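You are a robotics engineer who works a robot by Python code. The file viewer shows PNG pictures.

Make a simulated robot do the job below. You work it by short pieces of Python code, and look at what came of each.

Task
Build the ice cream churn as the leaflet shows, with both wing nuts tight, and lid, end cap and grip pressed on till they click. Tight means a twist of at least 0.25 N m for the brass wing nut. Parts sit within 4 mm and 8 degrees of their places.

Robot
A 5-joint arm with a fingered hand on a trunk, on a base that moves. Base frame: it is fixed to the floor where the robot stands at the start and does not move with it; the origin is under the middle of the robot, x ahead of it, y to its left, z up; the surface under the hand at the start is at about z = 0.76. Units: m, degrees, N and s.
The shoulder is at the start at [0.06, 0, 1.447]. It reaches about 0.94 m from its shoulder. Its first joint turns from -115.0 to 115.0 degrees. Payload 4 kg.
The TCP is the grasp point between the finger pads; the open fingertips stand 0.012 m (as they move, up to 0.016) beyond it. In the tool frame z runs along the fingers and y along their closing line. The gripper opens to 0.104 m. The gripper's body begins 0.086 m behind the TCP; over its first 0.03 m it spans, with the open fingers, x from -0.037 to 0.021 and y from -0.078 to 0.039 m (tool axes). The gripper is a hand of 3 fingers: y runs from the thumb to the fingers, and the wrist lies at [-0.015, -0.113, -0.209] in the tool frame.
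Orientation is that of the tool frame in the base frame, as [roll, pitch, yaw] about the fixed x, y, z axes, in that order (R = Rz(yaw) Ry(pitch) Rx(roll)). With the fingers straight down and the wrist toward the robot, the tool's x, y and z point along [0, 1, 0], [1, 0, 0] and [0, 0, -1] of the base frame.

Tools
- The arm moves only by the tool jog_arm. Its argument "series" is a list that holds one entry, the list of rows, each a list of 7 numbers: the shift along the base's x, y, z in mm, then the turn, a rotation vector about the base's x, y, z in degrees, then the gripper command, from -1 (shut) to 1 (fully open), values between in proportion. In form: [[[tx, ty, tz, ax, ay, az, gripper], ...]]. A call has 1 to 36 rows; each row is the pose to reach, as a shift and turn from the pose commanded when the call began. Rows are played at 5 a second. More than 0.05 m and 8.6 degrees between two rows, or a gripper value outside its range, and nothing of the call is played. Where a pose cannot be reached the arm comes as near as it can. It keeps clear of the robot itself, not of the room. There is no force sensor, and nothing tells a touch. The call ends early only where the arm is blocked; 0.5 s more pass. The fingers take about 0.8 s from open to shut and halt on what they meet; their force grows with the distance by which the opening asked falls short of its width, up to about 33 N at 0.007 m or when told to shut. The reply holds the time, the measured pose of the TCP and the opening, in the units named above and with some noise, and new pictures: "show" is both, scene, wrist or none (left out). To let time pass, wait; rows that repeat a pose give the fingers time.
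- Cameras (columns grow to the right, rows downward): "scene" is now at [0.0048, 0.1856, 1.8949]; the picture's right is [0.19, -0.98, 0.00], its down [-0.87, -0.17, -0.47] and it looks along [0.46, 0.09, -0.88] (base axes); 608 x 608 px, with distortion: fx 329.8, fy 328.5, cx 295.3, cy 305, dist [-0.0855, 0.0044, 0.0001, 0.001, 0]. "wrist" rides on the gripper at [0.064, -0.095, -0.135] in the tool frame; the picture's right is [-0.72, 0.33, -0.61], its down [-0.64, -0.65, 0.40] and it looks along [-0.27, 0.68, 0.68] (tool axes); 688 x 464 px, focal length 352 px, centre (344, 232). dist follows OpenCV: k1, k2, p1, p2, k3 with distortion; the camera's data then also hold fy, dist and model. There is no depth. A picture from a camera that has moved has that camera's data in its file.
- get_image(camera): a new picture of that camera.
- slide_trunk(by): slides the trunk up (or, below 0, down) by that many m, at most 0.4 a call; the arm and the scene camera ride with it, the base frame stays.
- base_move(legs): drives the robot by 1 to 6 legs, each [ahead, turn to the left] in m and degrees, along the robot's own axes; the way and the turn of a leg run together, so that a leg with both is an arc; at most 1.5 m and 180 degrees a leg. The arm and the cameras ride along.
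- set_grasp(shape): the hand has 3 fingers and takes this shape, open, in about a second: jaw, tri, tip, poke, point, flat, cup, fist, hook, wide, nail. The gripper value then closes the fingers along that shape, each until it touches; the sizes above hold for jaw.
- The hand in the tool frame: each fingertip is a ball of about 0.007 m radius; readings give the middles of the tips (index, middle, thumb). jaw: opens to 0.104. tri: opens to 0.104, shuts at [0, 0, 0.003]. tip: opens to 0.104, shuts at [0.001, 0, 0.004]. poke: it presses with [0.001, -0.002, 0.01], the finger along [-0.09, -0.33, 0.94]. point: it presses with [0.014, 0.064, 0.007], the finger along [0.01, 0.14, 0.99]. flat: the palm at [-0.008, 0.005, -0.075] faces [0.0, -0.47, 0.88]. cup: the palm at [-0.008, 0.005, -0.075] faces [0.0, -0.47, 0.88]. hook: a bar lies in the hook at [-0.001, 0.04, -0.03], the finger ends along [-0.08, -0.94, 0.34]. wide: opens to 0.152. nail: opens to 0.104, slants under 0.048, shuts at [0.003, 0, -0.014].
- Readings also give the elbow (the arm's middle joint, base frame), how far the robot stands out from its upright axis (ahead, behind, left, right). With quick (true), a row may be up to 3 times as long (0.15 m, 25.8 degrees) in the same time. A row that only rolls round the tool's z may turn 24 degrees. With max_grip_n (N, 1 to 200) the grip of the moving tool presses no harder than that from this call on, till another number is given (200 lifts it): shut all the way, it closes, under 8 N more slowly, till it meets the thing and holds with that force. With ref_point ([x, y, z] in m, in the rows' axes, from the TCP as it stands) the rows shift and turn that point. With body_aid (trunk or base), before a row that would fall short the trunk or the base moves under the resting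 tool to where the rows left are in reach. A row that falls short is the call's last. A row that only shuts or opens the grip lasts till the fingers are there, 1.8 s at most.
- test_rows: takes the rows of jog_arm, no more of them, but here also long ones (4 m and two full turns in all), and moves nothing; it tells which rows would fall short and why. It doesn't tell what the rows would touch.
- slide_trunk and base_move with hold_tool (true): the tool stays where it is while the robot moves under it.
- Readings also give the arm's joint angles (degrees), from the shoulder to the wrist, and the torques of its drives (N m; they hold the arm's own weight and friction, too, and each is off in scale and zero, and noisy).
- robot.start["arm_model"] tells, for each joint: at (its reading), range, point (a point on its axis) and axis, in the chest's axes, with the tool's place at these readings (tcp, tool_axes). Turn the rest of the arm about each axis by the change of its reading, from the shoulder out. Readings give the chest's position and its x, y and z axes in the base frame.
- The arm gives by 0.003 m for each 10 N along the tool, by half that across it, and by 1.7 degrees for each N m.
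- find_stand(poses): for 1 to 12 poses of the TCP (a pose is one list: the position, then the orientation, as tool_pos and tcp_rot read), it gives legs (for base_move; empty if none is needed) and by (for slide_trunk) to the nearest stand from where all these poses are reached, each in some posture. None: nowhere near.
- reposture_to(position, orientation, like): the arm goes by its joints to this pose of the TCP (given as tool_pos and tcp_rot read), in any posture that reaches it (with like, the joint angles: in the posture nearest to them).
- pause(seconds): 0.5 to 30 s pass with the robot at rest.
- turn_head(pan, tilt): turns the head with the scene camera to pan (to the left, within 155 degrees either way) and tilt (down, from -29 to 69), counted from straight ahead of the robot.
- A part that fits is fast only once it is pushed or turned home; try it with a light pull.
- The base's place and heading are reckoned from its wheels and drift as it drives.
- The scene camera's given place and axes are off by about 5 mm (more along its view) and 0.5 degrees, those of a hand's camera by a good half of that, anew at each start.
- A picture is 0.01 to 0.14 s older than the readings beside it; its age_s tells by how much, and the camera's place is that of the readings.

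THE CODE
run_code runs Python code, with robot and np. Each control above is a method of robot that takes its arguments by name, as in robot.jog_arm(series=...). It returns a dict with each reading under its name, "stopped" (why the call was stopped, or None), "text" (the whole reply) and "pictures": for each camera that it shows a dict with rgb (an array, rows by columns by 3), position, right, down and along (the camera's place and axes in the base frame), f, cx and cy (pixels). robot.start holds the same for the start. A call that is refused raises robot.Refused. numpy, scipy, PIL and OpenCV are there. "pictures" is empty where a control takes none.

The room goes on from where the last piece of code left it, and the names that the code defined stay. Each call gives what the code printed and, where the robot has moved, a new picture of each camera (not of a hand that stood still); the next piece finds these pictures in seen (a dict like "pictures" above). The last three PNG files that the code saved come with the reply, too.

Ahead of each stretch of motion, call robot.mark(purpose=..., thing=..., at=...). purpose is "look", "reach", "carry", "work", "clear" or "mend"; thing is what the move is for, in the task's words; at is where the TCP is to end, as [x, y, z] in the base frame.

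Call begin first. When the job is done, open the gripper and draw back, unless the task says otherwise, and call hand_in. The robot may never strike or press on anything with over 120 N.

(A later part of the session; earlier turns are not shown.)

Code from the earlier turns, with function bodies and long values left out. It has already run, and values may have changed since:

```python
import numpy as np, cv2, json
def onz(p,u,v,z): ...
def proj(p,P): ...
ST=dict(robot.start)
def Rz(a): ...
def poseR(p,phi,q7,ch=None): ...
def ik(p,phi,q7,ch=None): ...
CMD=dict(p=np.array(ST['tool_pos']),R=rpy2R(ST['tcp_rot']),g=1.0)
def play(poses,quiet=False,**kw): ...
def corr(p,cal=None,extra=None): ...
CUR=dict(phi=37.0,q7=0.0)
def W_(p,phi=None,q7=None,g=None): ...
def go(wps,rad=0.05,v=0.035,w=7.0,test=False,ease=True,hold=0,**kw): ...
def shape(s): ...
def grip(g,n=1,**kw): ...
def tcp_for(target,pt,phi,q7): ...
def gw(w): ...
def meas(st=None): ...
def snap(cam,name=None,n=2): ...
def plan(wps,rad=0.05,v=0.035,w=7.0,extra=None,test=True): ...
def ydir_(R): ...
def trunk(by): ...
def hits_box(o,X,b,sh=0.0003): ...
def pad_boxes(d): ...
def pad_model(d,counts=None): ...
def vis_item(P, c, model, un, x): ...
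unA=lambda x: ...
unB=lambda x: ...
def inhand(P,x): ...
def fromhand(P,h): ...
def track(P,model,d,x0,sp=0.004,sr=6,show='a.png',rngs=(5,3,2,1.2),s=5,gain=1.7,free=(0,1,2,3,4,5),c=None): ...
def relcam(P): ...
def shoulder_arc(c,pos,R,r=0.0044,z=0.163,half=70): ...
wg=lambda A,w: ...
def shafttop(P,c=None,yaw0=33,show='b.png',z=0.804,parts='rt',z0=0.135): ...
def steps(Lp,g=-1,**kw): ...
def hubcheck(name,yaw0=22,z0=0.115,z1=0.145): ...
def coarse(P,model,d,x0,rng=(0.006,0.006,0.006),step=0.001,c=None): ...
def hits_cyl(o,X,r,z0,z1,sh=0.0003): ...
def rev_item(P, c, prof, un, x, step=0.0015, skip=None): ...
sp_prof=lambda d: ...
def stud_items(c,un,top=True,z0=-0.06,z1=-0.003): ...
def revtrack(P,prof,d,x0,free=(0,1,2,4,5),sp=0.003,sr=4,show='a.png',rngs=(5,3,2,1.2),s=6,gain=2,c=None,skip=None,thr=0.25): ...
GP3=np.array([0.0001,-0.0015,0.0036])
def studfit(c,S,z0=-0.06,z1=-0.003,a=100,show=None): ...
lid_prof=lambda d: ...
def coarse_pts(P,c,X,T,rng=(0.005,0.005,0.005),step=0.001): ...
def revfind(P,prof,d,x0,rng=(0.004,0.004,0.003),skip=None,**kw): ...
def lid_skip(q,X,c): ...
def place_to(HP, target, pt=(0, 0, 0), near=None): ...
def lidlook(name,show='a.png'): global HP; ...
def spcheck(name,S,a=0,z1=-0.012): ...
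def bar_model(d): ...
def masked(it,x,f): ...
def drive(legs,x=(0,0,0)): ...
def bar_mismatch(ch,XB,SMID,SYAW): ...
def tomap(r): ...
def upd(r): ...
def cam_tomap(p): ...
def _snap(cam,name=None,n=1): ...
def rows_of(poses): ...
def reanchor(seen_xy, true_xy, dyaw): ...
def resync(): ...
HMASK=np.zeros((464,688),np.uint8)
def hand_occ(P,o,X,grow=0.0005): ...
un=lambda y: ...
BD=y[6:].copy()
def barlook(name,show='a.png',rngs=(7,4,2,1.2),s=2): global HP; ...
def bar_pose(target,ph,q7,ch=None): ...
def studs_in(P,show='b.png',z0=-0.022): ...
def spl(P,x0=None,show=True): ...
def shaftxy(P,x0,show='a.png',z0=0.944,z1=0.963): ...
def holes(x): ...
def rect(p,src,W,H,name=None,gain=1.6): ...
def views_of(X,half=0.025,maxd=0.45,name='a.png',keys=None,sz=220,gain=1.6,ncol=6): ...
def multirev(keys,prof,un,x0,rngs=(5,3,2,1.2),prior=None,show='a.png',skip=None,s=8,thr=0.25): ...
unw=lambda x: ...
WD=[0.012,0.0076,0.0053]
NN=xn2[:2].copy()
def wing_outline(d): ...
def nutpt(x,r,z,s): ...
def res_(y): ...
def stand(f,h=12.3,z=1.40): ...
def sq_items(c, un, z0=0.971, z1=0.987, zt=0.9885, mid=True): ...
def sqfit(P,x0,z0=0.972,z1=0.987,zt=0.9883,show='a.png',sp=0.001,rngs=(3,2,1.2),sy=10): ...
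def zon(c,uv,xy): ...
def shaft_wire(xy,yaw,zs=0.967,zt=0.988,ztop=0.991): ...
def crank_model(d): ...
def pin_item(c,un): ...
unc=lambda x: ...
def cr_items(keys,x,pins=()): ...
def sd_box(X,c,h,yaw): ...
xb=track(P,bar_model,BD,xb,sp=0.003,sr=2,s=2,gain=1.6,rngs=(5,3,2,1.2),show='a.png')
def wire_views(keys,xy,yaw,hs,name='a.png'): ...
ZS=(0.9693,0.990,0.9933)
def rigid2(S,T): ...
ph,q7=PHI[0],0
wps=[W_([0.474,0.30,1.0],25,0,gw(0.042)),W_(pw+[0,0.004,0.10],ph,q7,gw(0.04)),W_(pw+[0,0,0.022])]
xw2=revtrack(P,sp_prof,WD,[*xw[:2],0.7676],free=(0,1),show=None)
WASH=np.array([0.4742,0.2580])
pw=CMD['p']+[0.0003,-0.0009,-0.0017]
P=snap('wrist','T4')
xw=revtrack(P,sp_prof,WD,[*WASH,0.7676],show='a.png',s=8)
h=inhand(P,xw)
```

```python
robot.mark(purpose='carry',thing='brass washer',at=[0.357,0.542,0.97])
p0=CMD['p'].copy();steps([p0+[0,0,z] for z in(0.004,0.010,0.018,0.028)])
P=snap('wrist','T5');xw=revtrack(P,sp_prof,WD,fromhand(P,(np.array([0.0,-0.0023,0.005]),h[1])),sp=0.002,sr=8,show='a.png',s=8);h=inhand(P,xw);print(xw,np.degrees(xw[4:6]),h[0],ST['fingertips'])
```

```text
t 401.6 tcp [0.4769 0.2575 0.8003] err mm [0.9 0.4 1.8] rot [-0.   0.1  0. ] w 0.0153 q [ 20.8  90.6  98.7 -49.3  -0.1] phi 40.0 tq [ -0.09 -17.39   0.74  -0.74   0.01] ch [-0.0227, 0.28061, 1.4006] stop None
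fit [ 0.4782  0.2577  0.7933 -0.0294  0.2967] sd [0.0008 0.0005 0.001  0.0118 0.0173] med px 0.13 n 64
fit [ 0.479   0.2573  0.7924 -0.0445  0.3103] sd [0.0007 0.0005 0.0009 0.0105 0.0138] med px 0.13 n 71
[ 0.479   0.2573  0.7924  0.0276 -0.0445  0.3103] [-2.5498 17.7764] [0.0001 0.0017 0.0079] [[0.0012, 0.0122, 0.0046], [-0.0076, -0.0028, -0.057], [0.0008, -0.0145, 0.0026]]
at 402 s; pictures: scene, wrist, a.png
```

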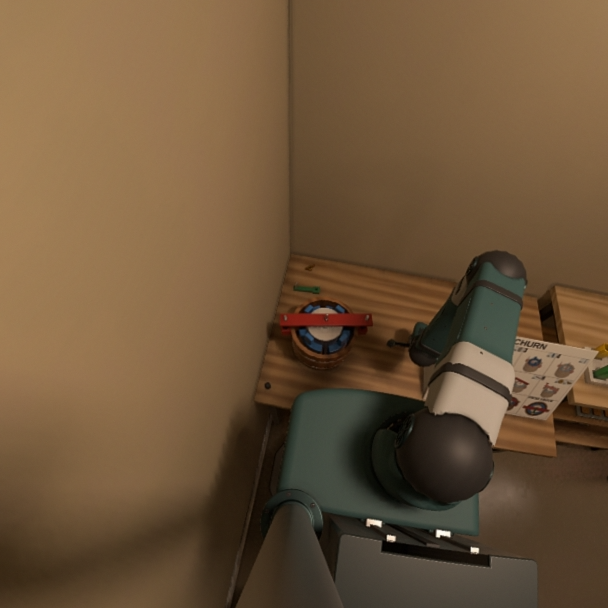

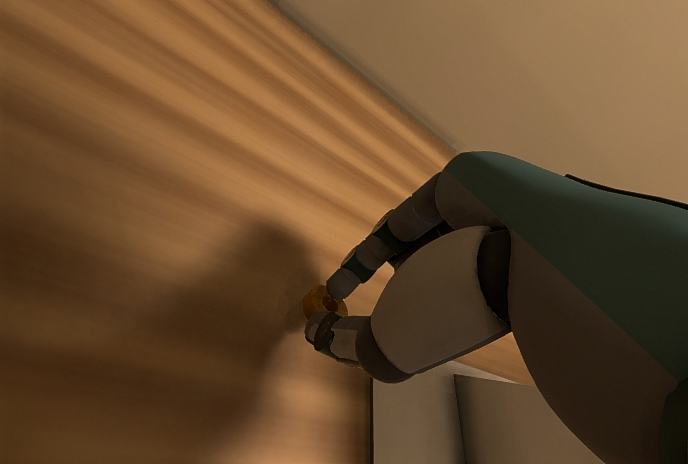

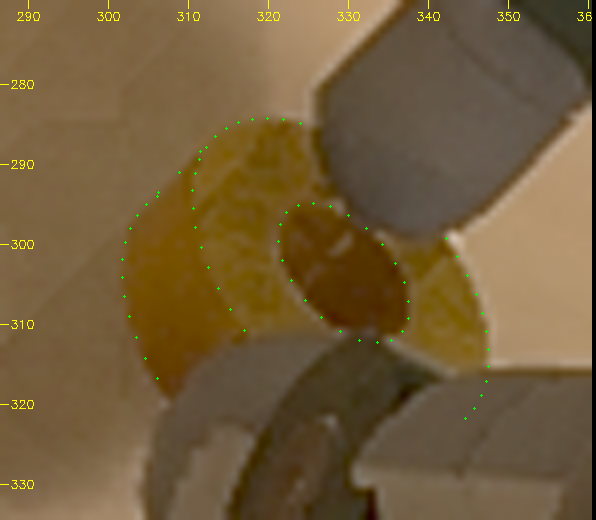

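```python
robot.mark(purpose='mend',thing='brass washer',at=[*WASH,0.772])
p0=CMD['p'].copy();steps([p0+[0,0,-z] for z in(0.010,0.018,0.023,0.0255)],quiet=True)
R=CMD['R'];p1=CMD['p'].copy();play([(p1,R,gw(0.028)),(p1+[0,0,0.002],R,gw(0.04)),(p1+[0,0,0.010],R,gw(0.06)),(p1+[0,0,0.016],R,gw(0.08))])
shape('nail');grip(gw(0.036),n=2,max_grip_n=5);print(ST['fingertips'])
P=snap('wrist','T6');xw=revfind(P,sp_prof,WD,[*WASH,0.7676],rng=(0.006,0.005,0.001),free=(0,1,2),show='a.png',s=8);print(xw)
```

```text
t 404.6 tcp [0.476  0.2573 0.7905] err mm [-0.1  0.3  1.4] rot [-0.1  0.   0.1] w 0.0792 q [ 20.8  92.3  97.1 -49.4  -0.1] phi 40.0 tq [  0.43 -16.92   0.85  -0.84   0.01] ch [-0.0226, 0.28071, 1.4006] stop None
nail 0.0953 [[-0.0002, 0.0545, 0.0041], [-0.0093, -0.0044, -0.0472], [0.0008, -0.059, 0.0022]]
t 407.6 tcp [0.4763 0.2572 0.7904] err mm [0.2 0.1 1.4] rot [-0.1  0.   0.1] w 0.0363 q [ 20.8  92.3  97.  -49.3  -0.1] phi 40.0 tq [  0.31 -16.88   0.58  -0.77   0.02] ch [-0.0226, 0.28061, 1.4006] stop None
[[0.0015, 0.025, -0.0144], [-0.0093, -0.0044, -0.0472], [0.0013, -0.0259, -0.0147]]
fit [0.4764 0.2582 0.7683] sd [0.0003 0.0002 0.0005] med px 0.09 n 100
fit [0.4764 0.2582 0.7683] sd [0.0003 0.0002 0.0005] med px 0.09 n 100
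[0.4764 0.2582 0.7683 0.     0.     0.    ]
at 408 s; pictures: scene, wrist, a.png
```

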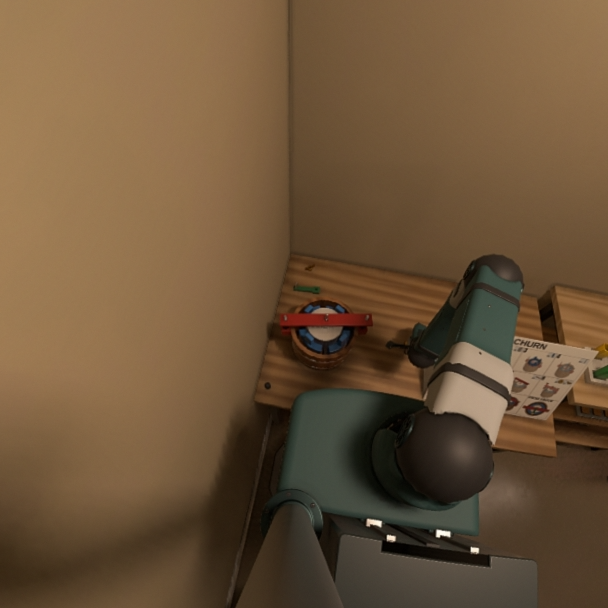

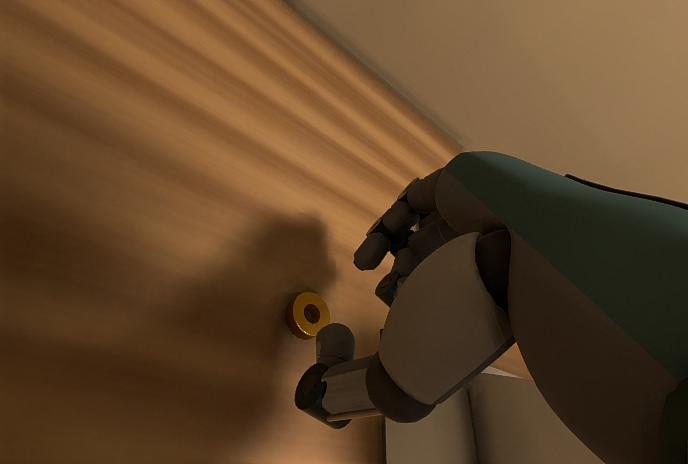

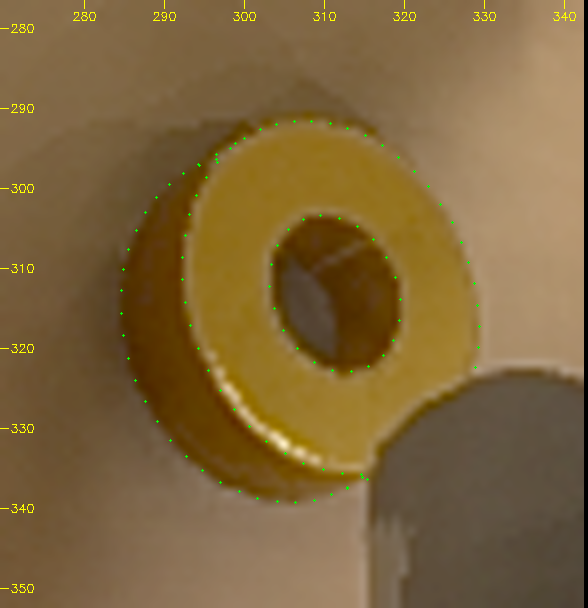

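```python
WASH=np.array([0.4766,0.2580]);GN=np.array([0.0014,-0.0006,-0.0145]);ph,q7=37.2,0
pw=tcp_for([*WASH,0.7675],GN,ph,q7)+[0.0004,-0.0002,0]
robot.mark(purpose='reach',thing='brass washer',at=pw.tolist())
rows=[]
for z,f in((0.026,0.5),(0.015,1),(0.007,1),(0.003,1),(0.001,1),(0,1)):
    p=pw+[0,0,z];rows.append((p,poseR(p,40+(ph-40)*f,0)[0],gw(0.036)))
play(rows);CUR['phi']=ph
P=snap('wrist','T7');xw=revtrack(P,sp_prof,WD,[*WASH,0.768],free=(0,1,2),show='a.png',s=8,skip=lambda q,X,c:(q@Rz(-5))[:,0]<-0.006);h=inhand(P,xw);print(xw,h[0],ST['fingertips']);print(np.array(ST['fingertips'])@P['tR'].T+P['tp'])
```

```text
t 409.0 tcp [0.4778 0.2573 0.7541] err mm [0.3 0.9 1.1] rot [-0.1  0.   0. ] w 0.0359 q [ 20.8  97.4  89.1 -43.7   0. ] phi 37.2 tq [  0.2  -17.26   0.26  -0.78   0.03] ch [-0.0226, 0.28071, 1.4006] stop None
fit [0.4761 0.2577 0.7686] sd [0.0004 0.0003 0.0006] med px 0.08 n 62
fit [0.4761 0.2577 0.7686] sd [0.0005 0.0004 0.0006] med px 0.09 n 60
[0.4761 0.2577 0.7686 0.     0.     0.    ] [ 0.0006 -0.0015 -0.0142] [[0.0023, 0.0248, -0.0125], [-0.0093, -0.0044, -0.0472], [0.0013, -0.0259, -0.0147]]
[[0.5024 0.2562 0.767 ]
 [0.4719 0.2483 0.8016]
 [0.452  0.2613 0.7691]]
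at 409 s; pictures: scene, wrist, a.png
```

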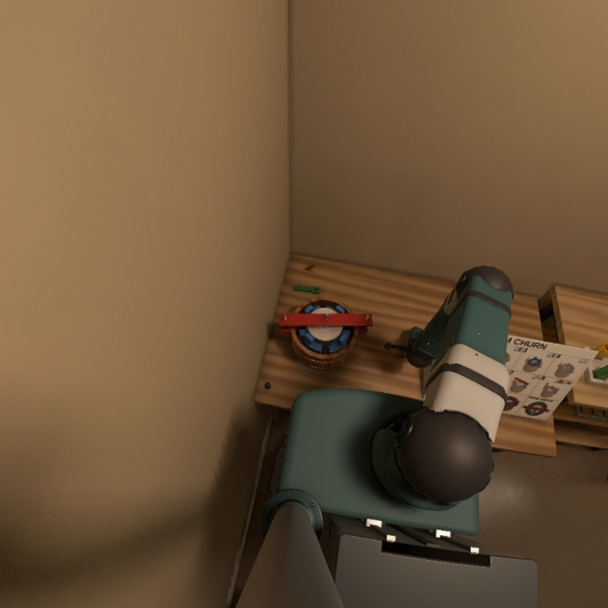

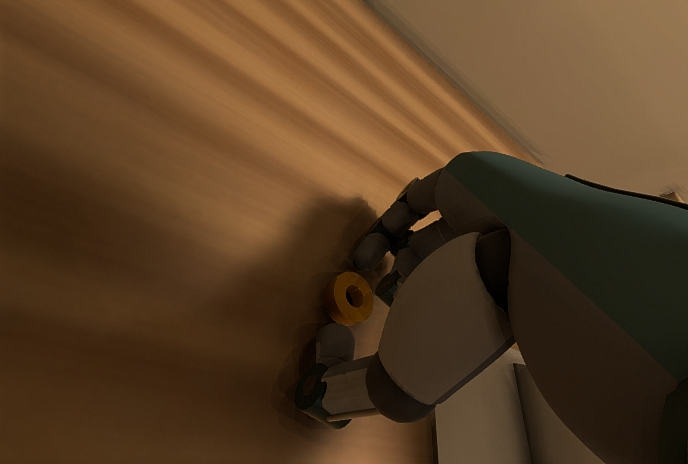

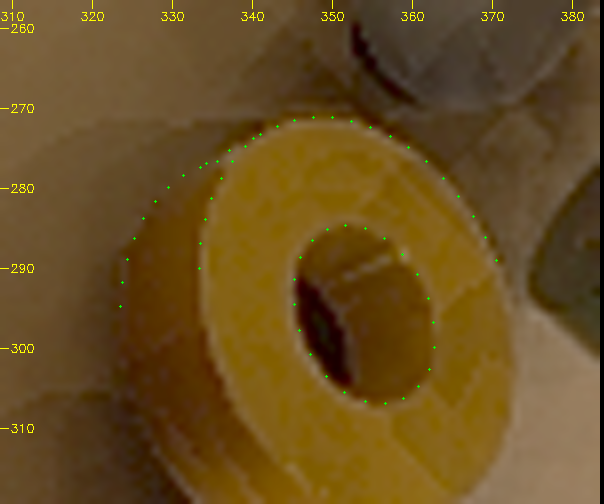

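```python
ph=39.0;pw=tcp_for([*WASH,0.7675-0.0018],GN,ph,0)+[0.0,-0.0004,0]
play([(pw,poseR(pw,ph,0)[0],gw(0.036))]*2);CUR['phi']=ph
def tipsw(): p_,R_=meas();return np.round(np.array(ST['fingertips'])@R_.T+p_,4)[[0,2]].tolist()
print(ST['fingertips'],tipsw())
grip(-1,max_grip_n=5);print(ST['fingertips'],tipsw())
P=snap('wrist','T8');xw=revtrack(P,sp_prof,WD,[*WASH,0.768],show='a.png',s=8);h=inhand(P,xw);print(xw,np.degrees(xw[4:6]),h[0])
```

```text
t 409.7 tcp [0.4773 0.2566 0.7533] err mm [-0.2  0.5  2.1] rot [-0.1 -0.  -0. ] w 0.0365 q [ 20.9  98.2  89.1 -46.4  -0.1] phi 39.1 tq [  0.65 -15.71   0.85  -0.43  -0.04] ch [-0.0228, 0.28071, 1.4006] stop None
[[0.0026, 0.0245, -0.0148], [-0.0093, -0.0044, -0.0472], [0.0013, -0.0265, -0.0158]] [[0.5014, 0.2563, 0.769], [0.4507, 0.2612, 0.7681]]
t 411.0 tcp [0.4784 0.2561 0.7538] err mm [ 0.9 -0.   2.5] rot [-0.1  0.  -0. ] w 0.0203 q [ 20.9  98.2  89.1 -46.3  -0.1] phi 39.0 tq [  0.16 -14.71   1.18  -0.38  -0.06] ch [-0.0227, 0.28071, 1.4006] stop None
[[0.0031, 0.0117, -0.0134], [-0.0093, -0.0044, -0.0472], [0.0004, -0.0242, -0.0149]] [[0.49, 0.2578, 0.7676], [0.454, 0.2595, 0.7678]]
fit [ 0.4811  0.2532  0.7635 -0.1987  0.0113] sd [0.0006 0.0005 0.0008 0.0202 0.0186] med px 0.44 n 78
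fit [ 0.4781  0.2551  0.7673 -0.1817  0.0552] sd [0.0006 0.0006 0.0008 0.0204 0.0173] med px 0.48 n 69
[ 0.4781  0.2551  0.7673  0.     -0.1817  0.0552] [-10.4098   3.1644] [-0.0014  0.0005 -0.0137]
at 411 s; pictures: scene, wrist, a.png
```

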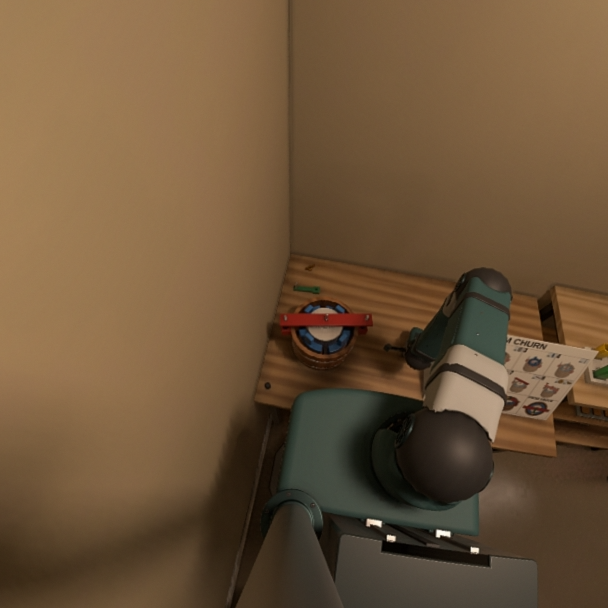

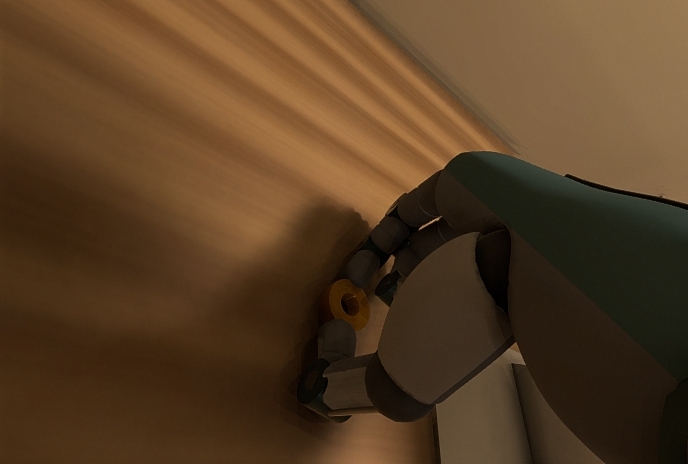

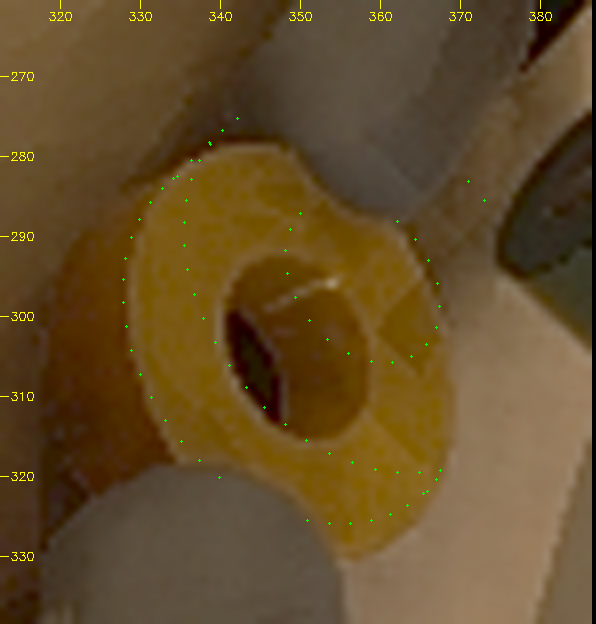

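```python
def nail_skip(P,r=0.0085):
    ft=np.array(P['st']['fingertips']);Sx=[]
    for f,s in((ft[0],1),(ft[2],-1)):
        for t in(0,0.007,0.014,0.021): Sx.append(f+t*np.array([0,s*0.85,-0.5]))
    C=np.array(Sx)@P['tR'].T+P['tp']
    def sk(q,X,c):
        o=c['position'];D=X-o;Ln=np.linalg.norm(D,axis=1);D=D/Ln[:,None];tt=D@(C-o).T;dist=np.sqrt(np.maximum(((C-o)**2).sum(1)[None]-tt**2,0));return ((dist<r)&(tt<Ln[:,None]+0.004)).any(1)
    return sk
_hand_occ=hand_occ
def hand_occ(P,o,X,grow=0.0005):
    if P.get('st',{}).get('shape')=='nail' and 'tp' in P:
        uv=np.round(proj(corr(P),X)).astype(int);return nail_skip(P)(None,X,{'position':o})|((HMASK[uv[:,1].clip(0,463),uv[:,0].clip(0,687)]>0)&(uv[:,0]>385))
    return _hand_occ(P,o,X,grow)
xw=revfind(P,sp_prof,WD,[0.472,0.258,0.7683],rng=(0.004,0.003,0.001),show='a.png',s=8);h=inhand(P,xw);print(xw,np.degrees(xw[4:6]),h[0])
robot.mark(purpose='carry',thing='brass washer',at=[0.357,0.542,0.955])
p0=CMD['p'].copy();steps([p0+[0,0,z] for z in(0.002,0.004,0.010,0.018)]);print(ST['fingertips'])
P=snap('wrist','T9');ft=np.array(ST['fingertips']);xw=revfind(P,sp_prof,WD,fromhand(P,(np.array([0.0012,(ft[0,1]+ft[2,1])/2,h[0][2]]),h[1])),rng=(0.003,0.003,0.002),sp=0.002,sr=8,show='b.png',s=8);h=inhand(P,xw);print(xw,np.degrees(xw[4:6]),h[0])
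```

```text
fit [0.4706 0.2592 0.7685 0.0053 0.0022] sd [0.0004 0.0003 0.0005 0.0088 0.012 ] med px 0.08 n 83
fit [0.4706 0.2592 0.7685 0.0053 0.0036] sd [0.0004 0.0003 0.0005 0.0088 0.0121] med px 0.09 n 84
[0.4706 0.2592 0.7685 0.     0.0053 0.0036] [0.3014 0.2078] [ 0.0017 -0.0074 -0.0152]
t 412.2 tcp [0.4783 0.2567 0.77  ] err mm [0.8 0.7 0.8] rot [-0.1 -0.  -0. ] w 0.0166 q [ 20.9  95.4  92.5 -47.   -0.1] phi 39.1 tq [  0.   -16.36   0.78  -0.7    0.07] ch [-0.0226, 0.28071, 1.4006] stop None
[[0.0032, 0.0114, -0.0131], [-0.009, -0.0041, -0.0554], [0.0021, -0.0214, -0.0153]]
fit [ 0.4728  0.2592  0.7835  0.0092 -0.0013] sd [0.0004 0.0003 0.0005 0.0096 0.0141] med px 0.11 n 77
fit [ 0.4728  0.2593  0.7835  0.01   -0.0031] sd [0.0004 0.0003 0.0005 0.0095 0.0139] med px 0.11 n 78
[ 0.4728  0.2593  0.7835  0.0077  0.01   -0.0031] [ 0.5706 -0.1753] [ 0.002  -0.0047 -0.0142]
at 412 s; pictures: scene, wrist, a.png, b.png
```

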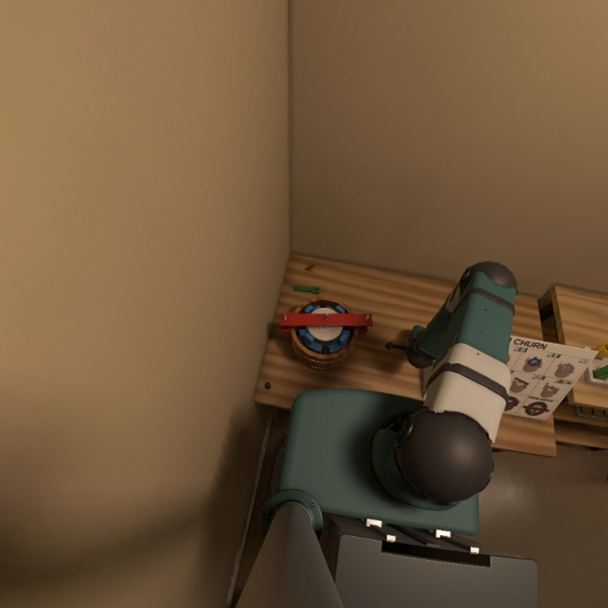

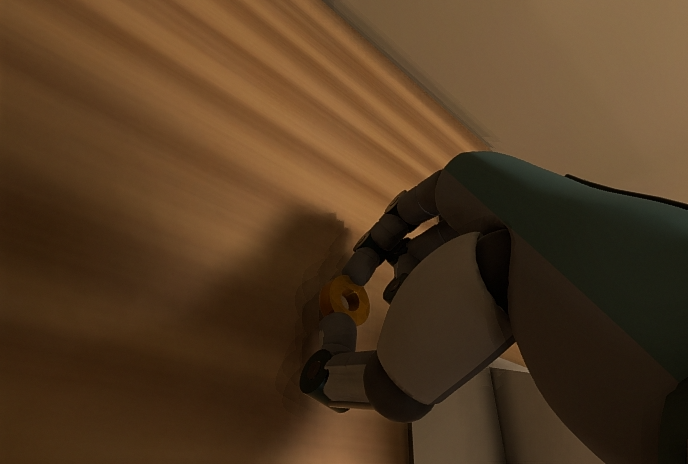

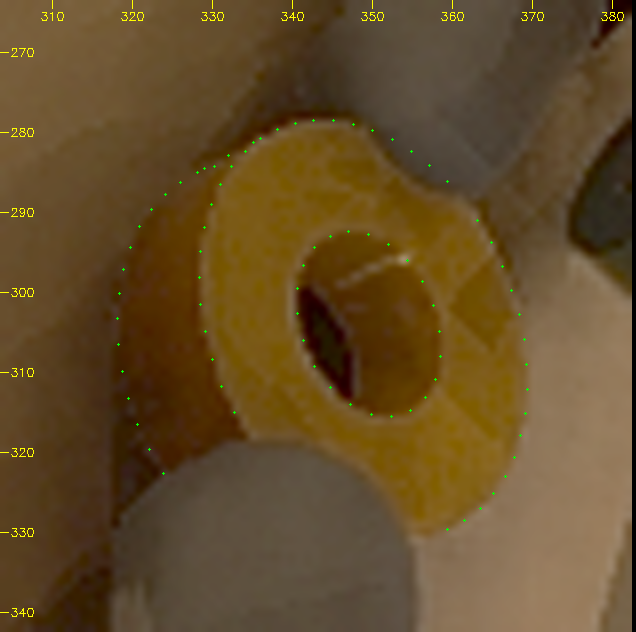

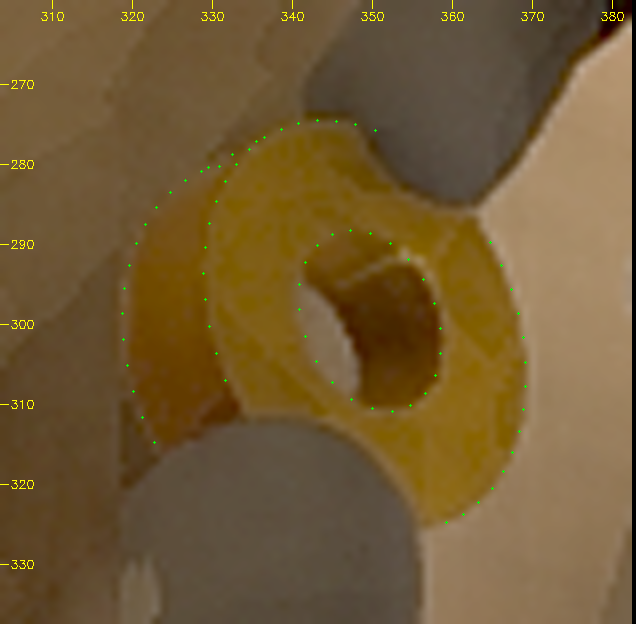

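```python
HP=h;SH=np.array([0.3564,0.5414])
pt,ph,q7=place_to(HP,[*SH,ZS[2]+0.0076+0.009]);print(pt,ph,q7)
wps=[W_([0.478,0.275,0.93],CUR['phi'],0,-1),W_([0.45,0.36,1.03],ph,q7),W_(pt+[0.005,-0.015,0.03]),W_(pt)]
plan(wps,rad=0.06);go(wps,rad=0.06,v=0.03)
def ringlook(name,D,show='a.png',s=8,**kw):
    global HP
    P=snap('wrist',name);x=revtrack(P,sp_prof,D,fromhand(P,HP),sp=0.002,sr=6,show=show,s=s,**kw);h=inhand(P,x)
    print('part',np.round(x[:3],4),'tilt',np.round(np.degrees(x[4:6]),1),'slip',np.round((h[0]-HP[0])*1e3,1),ST['fingertips']);HP=h;return P,x
P,xw=ringlook('T10',WD)
xb=track(P,bar_model,BD,xb,sp=0.003,sr=2,s=2,gain=1.6,rngs=(6,3,2,1.2),show='b.png');print(xb)
xs=sqfit(P,[*xb[:2],14],z0=0.971,z1=0.985,show='c.png')
```

```text
[0.3618 0.5427 0.9959] 38.92841956866285 -1.0826683526513845
{'table': (11, 0, 8), 'leaflet': (26, 0, 18), 'stud R': (37, 11, 8), 'shaft': (-10, 15, 8), 'lid': (56, 15, 8), 'bar': (23, 15, 8)}
16 rows; every row is in reach
t 416.3 tcp [0.3606 0.5419 0.9975] err mm [-1.3 -0.8  1.6] rot [-0.2 -0.1  0. ] w 0.0166 q [-21.3  56.1 132.4 -47.4  -1.2] phi 38.9 tq [ -0.25 -14.64   0.3   -0.74  -0.04] ch [-0.0227, 0.28051, 1.4006] stop None
fit [ 0.3551  0.5407  1.0112 -0.0113 -0.0006] sd [0.0005 0.0001 0.0005 0.0127 0.0113] med px 0.12 n 78
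fit [ 0.3551  0.5407  1.0112 -0.0047 -0.0084] sd [0.0005 0.0001 0.0005 0.013  0.0122] med px 0.13 n 79
part [0.3551 0.5407 1.0112] tilt [-0.3 -0.5] slip [ 0.2 -0.1 -0.2] [[0.0032, 0.0114, -0.0131], [-0.009, -0.0041, -0.0554], [0.0021, -0.0214, -0.0153]]
fit [  0.3562   0.5393   0.962  -65.6105  -0.0092   0.0052] sd [0.0002 0.0001 0.0003 0.0978 0.0033 0.0029] med px 0.17 n 265
fit [  0.3562   0.5393   0.962  -65.6125  -0.0093   0.0051] sd [0.0002 0.0001 0.0003 0.0979 0.0033 0.0029] med px 0.18 n 265
[  0.3562   0.5393   0.962  -65.6125  -0.0093   0.0051]
fit [0.3571 0.5397 1.9711] sd [0.0024 0.     1.5099] med px 0.24 n 33
at 416 s; pictures: scene, wrist, a.png, b.png, c.png
```

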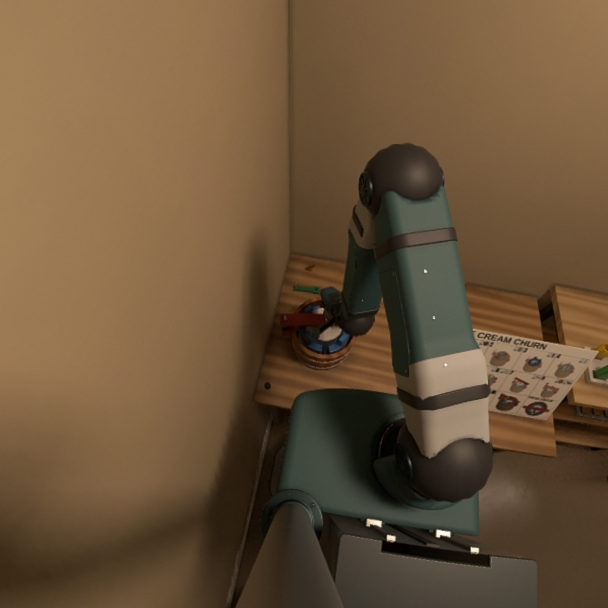

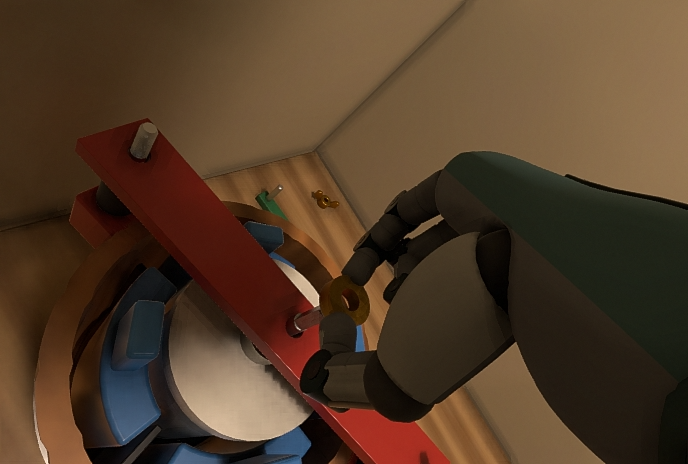

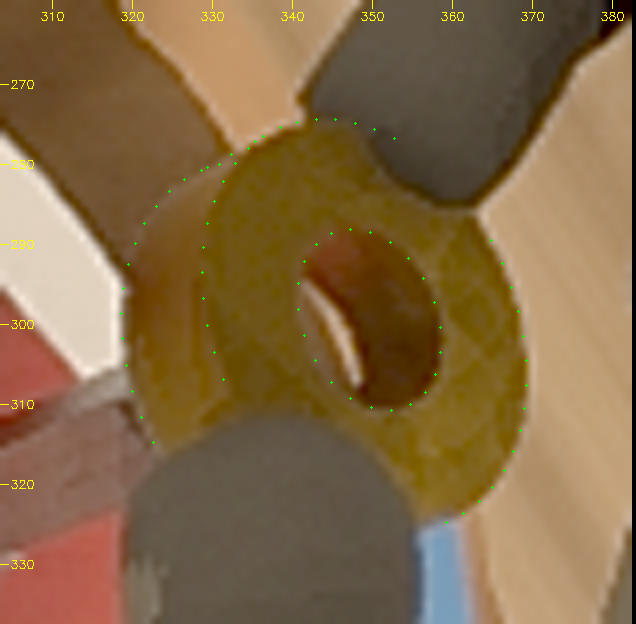

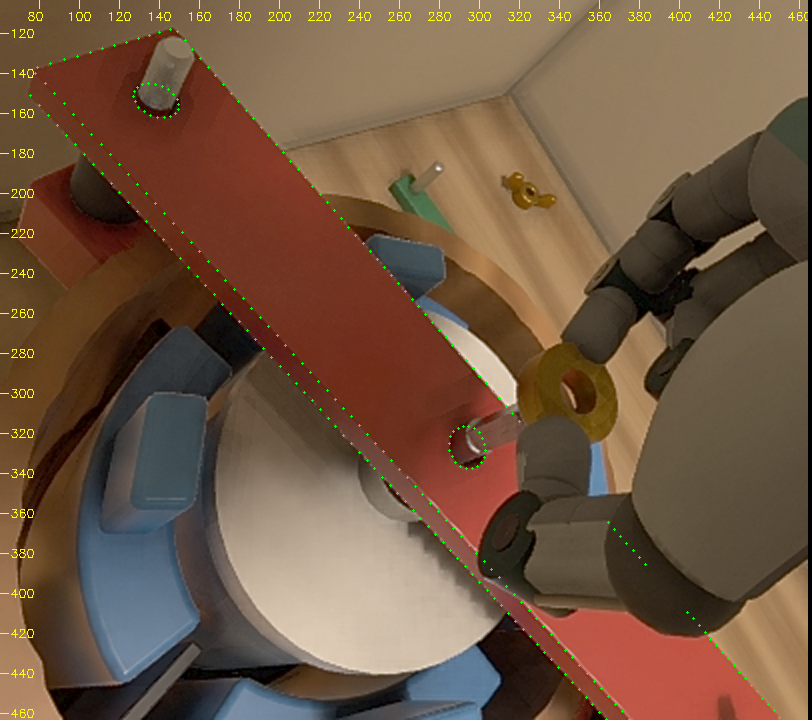

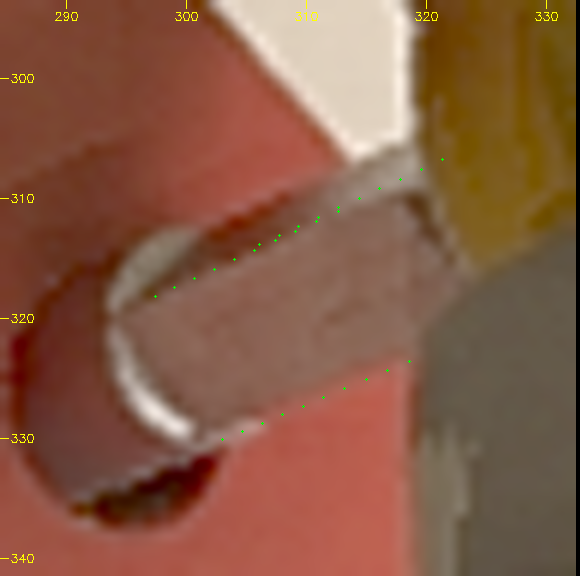

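```python
xs=sqfit(P,[0.3562,0.5404,17],z0=0.972,z1=0.986,show='c.png',rngs=(1.5,1.2));c=corr(P)
k=Rz(xs[2])@[-0.00335,0.00335,0];print(onz(c,294.2,319.8,ZS[0]+0.0006)-k,onz(c,318,309.6,ZS[1]+0.0006)-k)
```

```text
fit [ 0.3562  0.5405 16.24  ] sd [0.0009 0.0001 1.146 ] med px 0.06 n 33
[0.3563 0.5405 0.9699] [0.3567 0.5402 0.9906]
at 416 s; pictures: c.png
```

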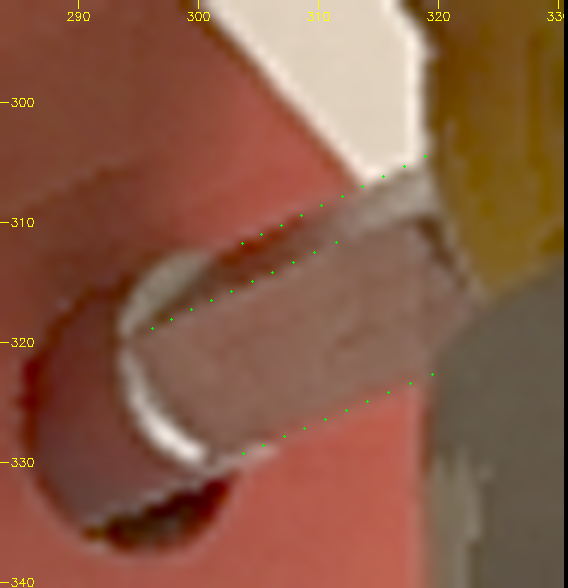

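```python
SH=np.array([0.3564,0.5404]);p0=CMD['p']+[0.0014,-0.0002,0]
steps([p0+[0,0,-z] for z in(0.004,0.008,0.011,0.013)])
P,xw=ringlook('T11',WD)
```

```text
t 417.5 tcp [0.3634 0.5427 0.9849] err mm [0.1 0.2 2. ] rot [-0.2 -0.1  0.2] w 0.0165 q [-21.2  58.4 130.7 -48.   -1.3] phi 38.9 tq [  0.03 -14.92   0.72  -0.83   0.05] ch [-0.0228, 0.28061, 1.4006] stop None
fit [ 0.3582  0.5419  0.9988 -0.017  -0.0013] sd [0.0005 0.0001 0.0005 0.0131 0.0107] med px 0.09 n 79
fit [ 0.3582  0.5419  0.9987 -0.0191 -0.0002] sd [0.0005 0.0001 0.0005 0.0131 0.0107] med px 0.10 n 78
part [0.3582 0.5419 0.9987] tilt [-1.1 -0. ] slip [-0.3  0.4  0.3] [[0.0032, 0.0114, -0.0131], [-0.009, -0.0041, -0.0554], [0.0021, -0.0214, -0.0153]]
at 418 s; pictures: scene, wrist, a.png
```

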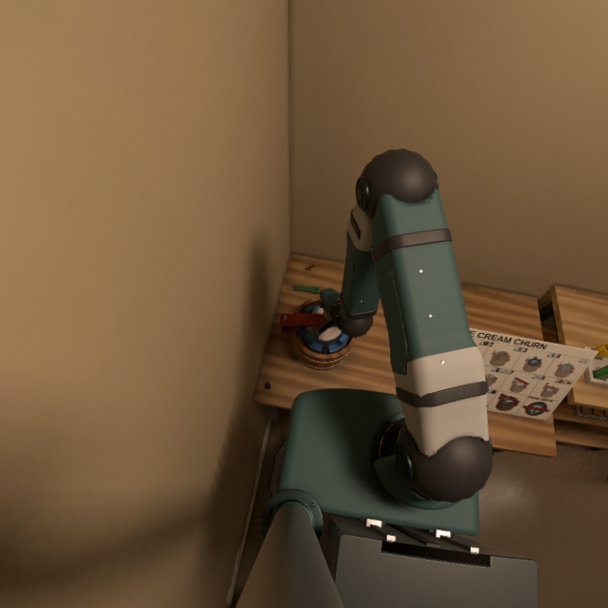

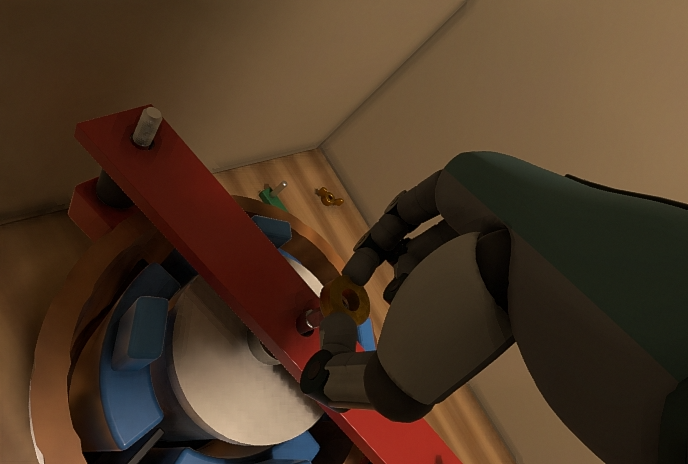

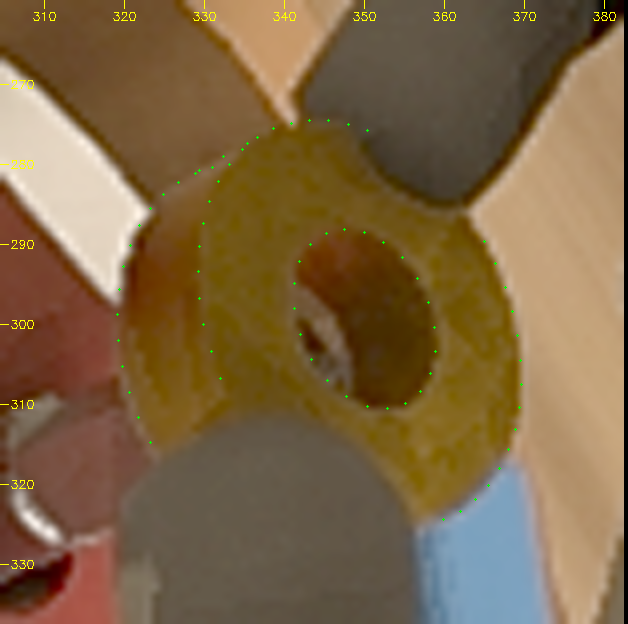

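```python
c=corr(P);print(onz(c,305.5,316.3,ZS[0]+0.0006)-k)
p0=CMD['p']+[-0.0011,-0.0010,0]
steps([p0+[0,0,-z] for z in(0.0005,0.002,0.004,0.007,0.010)])
P,xw=ringlook('T12',WD)
```

```text
[0.3573 0.5408 0.9699]
t 418.8 tcp [0.3616 0.5424 0.9744] err mm [-0.5  0.8  1.5] rot [-0.2 -0.1  0.2] w 0.0165 q [-21.2  60.4 129.7 -48.9  -1.3] phi 38.8 tq [  0.11 -15.2    0.8   -0.85   0.01] ch [-0.0226, 0.28091, 1.4006] stop None
fit [ 0.3562  0.5412  0.9889 -0.0285  0.0114] sd [0.0006 0.0001 0.0006 0.0135 0.0121] med px 0.20 n 78
fit [ 0.3562  0.5412  0.9889 -0.0264  0.0096] sd [0.0006 0.0001 0.0006 0.0135 0.012 ] med px 0.20 n 79
part [0.3562 0.5412 0.9889] tilt [-1.5  0.6] slip [ 0.4 -0.8 -0.8] [[0.0032, 0.0114, -0.0131], [-0.009, -0.0041, -0.0554], [0.0021, -0.0214, -0.0153]]
at 419 s; pictures: scene, wrist, a.png
```

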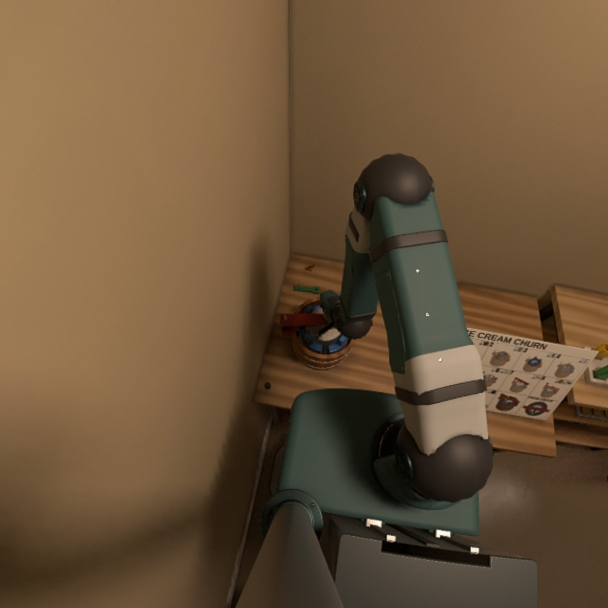

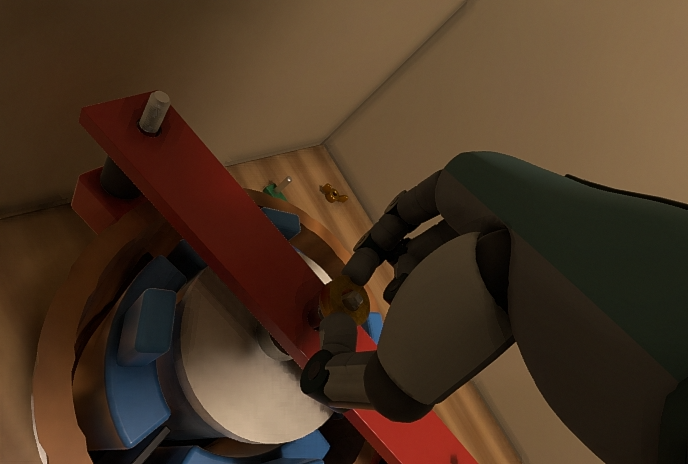

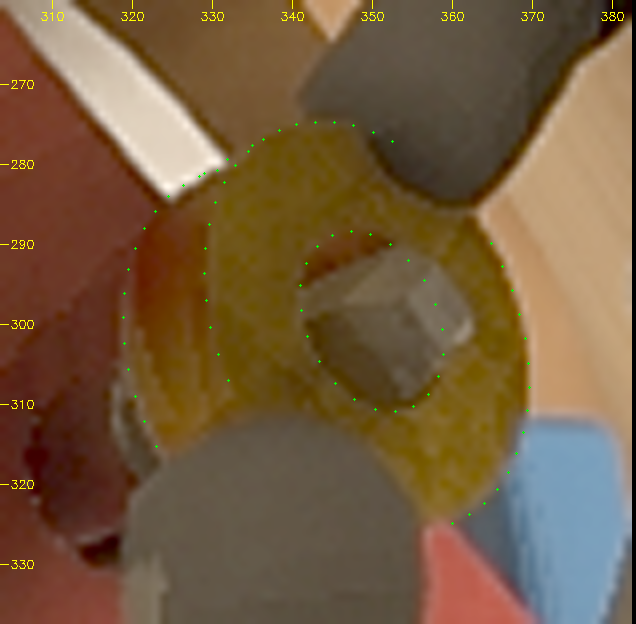

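```python
p0=CMD['p']+[0,-0.0004,0]
steps([p0+[0,0,-z] for z in(0.005,0.0095,0.012,0.015,0.018)])
P,xw=ringlook('T13',WD)
```

```text
t 420.3 tcp [0.3621 0.5416 0.9556] err mm [-0.1  0.5  0.7] rot [-0.   0.1 -0.1] w 0.0175 q [-21.1  63.9 127.5 -50.3  -1. ] phi 38.9 tq [  0.22 -15.48   0.9   -0.65  -0.03] ch [-0.0227, 0.28071, 1.4006] stop None
fit [ 0.3558  0.5401  0.9704 -0.0177  0.0244] sd [0.0005 0.0001 0.0005 0.013  0.0122] med px 0.15 n 77
fit [ 0.3558  0.5401  0.9704 -0.0135  0.0215] sd [0.0005 0.0001 0.0005 0.013  0.0112] med px 0.14 n 78
part [0.3558 0.5401 0.9704] tilt [-0.8  1.2] slip [-0.1 -0.3 -0.2] [[0.0037, 0.0121, -0.0137], [-0.009, -0.0036, -0.0565], [0.0007, -0.0212, -0.0153]]
at 420 s; pictures: scene, wrist, a.png
```

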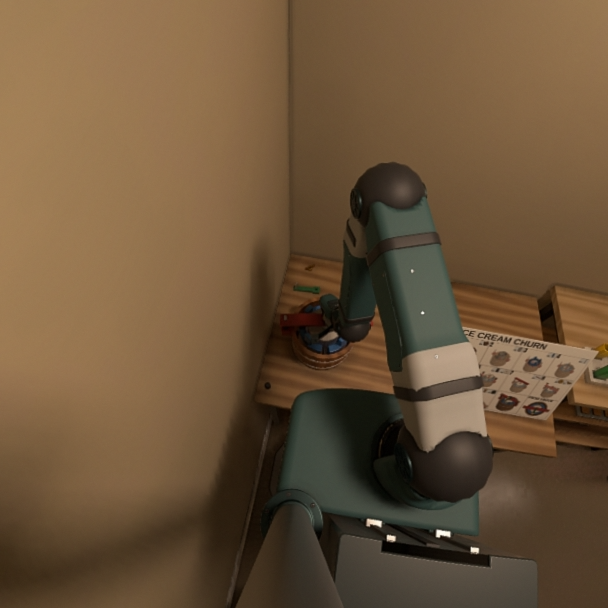

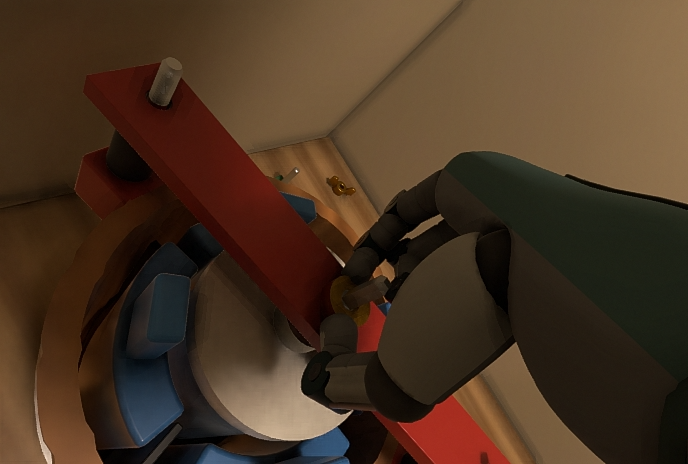

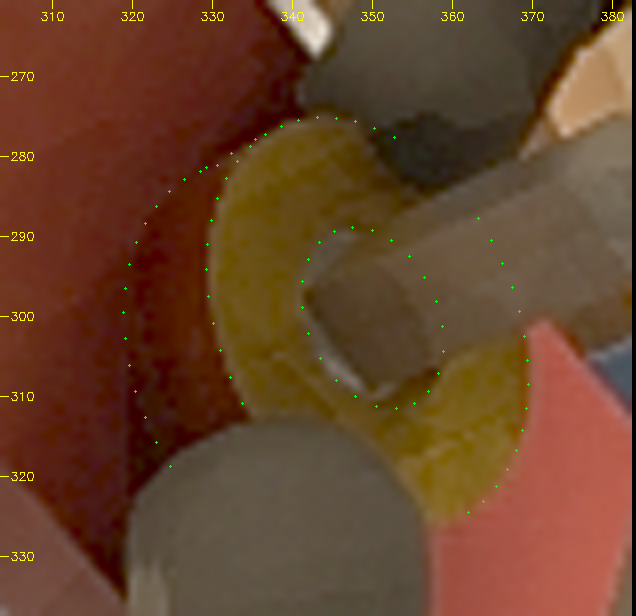

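```python
robot.mark(purpose='clear',thing='brass washer',at=[0.362,0.542,1.01])
p0=CMD['p'].copy();R=CMD['R']
play([(p0,R,gw(0.027)),(p0+[-0.001,-0.001,0.002],R,gw(0.036))],quiet=True)
go([W_(p0+[-0.002,-0.002,0.055],g=gw(0.036))],v=0.022)
P=snap('wrist','T14');xw=revtrack(P,sp_prof,WD,[*SH,0.9696],show='a.png',s=8,skip=lambda q,X,c:np.hypot(q[:,0],q[:,1])<0.007);print(xw,np.degrees(xw[4:6]));xs=sqfit(P,[*SH,16],show='b.png',rngs=(2,1.5,1.2))
ph,q7=38.5,0;pn=tcp_for([*NN,0.7685],GN,ph,q7)
wps=[W_([0.27,0.48,1.02],ph,q7,gw(0.032)),W_(pn+[-0.012,-0.008,0.17]),W_(pn+[0,0,0.025])]
plan(wps,rad=0.05);print(ik(pn,ph,q7),ydir_(poseR(pn,ph,q7)[0]))
```

```text
t 422.9 tcp [0.3594 0.5394 1.0112] err mm [-0.7  0.3  1.3] rot [-0.1 -0.   0. ] w 0.0359 q [-21.1  53.3 134.3 -46.5  -1.1] phi 38.9 tq [  0.34 -15.29   0.25  -0.73  -0.02] ch [-0.0228, 0.28071, 1.4006] stop None
fit [ 0.3562  0.5408  0.9701  0.0099 -0.0106] sd [0.0004 0.0001 0.0006 0.0128 0.0119] med px 0.10 n 88
fit [ 0.3563  0.5408  0.9701  0.0095 -0.0109] sd [0.0004 0.0001 0.0006 0.0129 0.0119] med px 0.10 n 88
[ 0.3563  0.5408  0.9701  0.      0.0095 -0.0109] [ 0.5423 -0.6223]
fit [ 0.3554  0.5411 16.7645] sd [0.002  0.0001 1.2974] med px 0.14 n 33
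IK? [ 0.2869  0.4927  1.0145 38.5957 -0.242  -0.3674] [-21.6089  55.3544 146.9759 -60.9261  -0.242 ]
Traceback (most recent call last):
  File "code247", line 8, in <module>
    plan(wps,rad=0.05);print(ik(pn,ph,q7),ydir_(poseR(pn,ph,q7)[0]))
    ~~~~^^^^^^^^^^^^^^
  File "code72", line 39, in plan
    path,end=cpath(wps,rad);rows=retime(path,v,w);clearance(rows,extra)
             ~~~~~^^^^^^^^^
  File "code12", line 24, in cpath
    if not okq(q,0.2): print('IK?',d,q);raise RuntimeError('ik')
                                        ^^^^^^^^^^^^^^^^^^^^^^^^
RuntimeError: ik
at 423 s; pictures: scene, wrist, a.png, b.png
```

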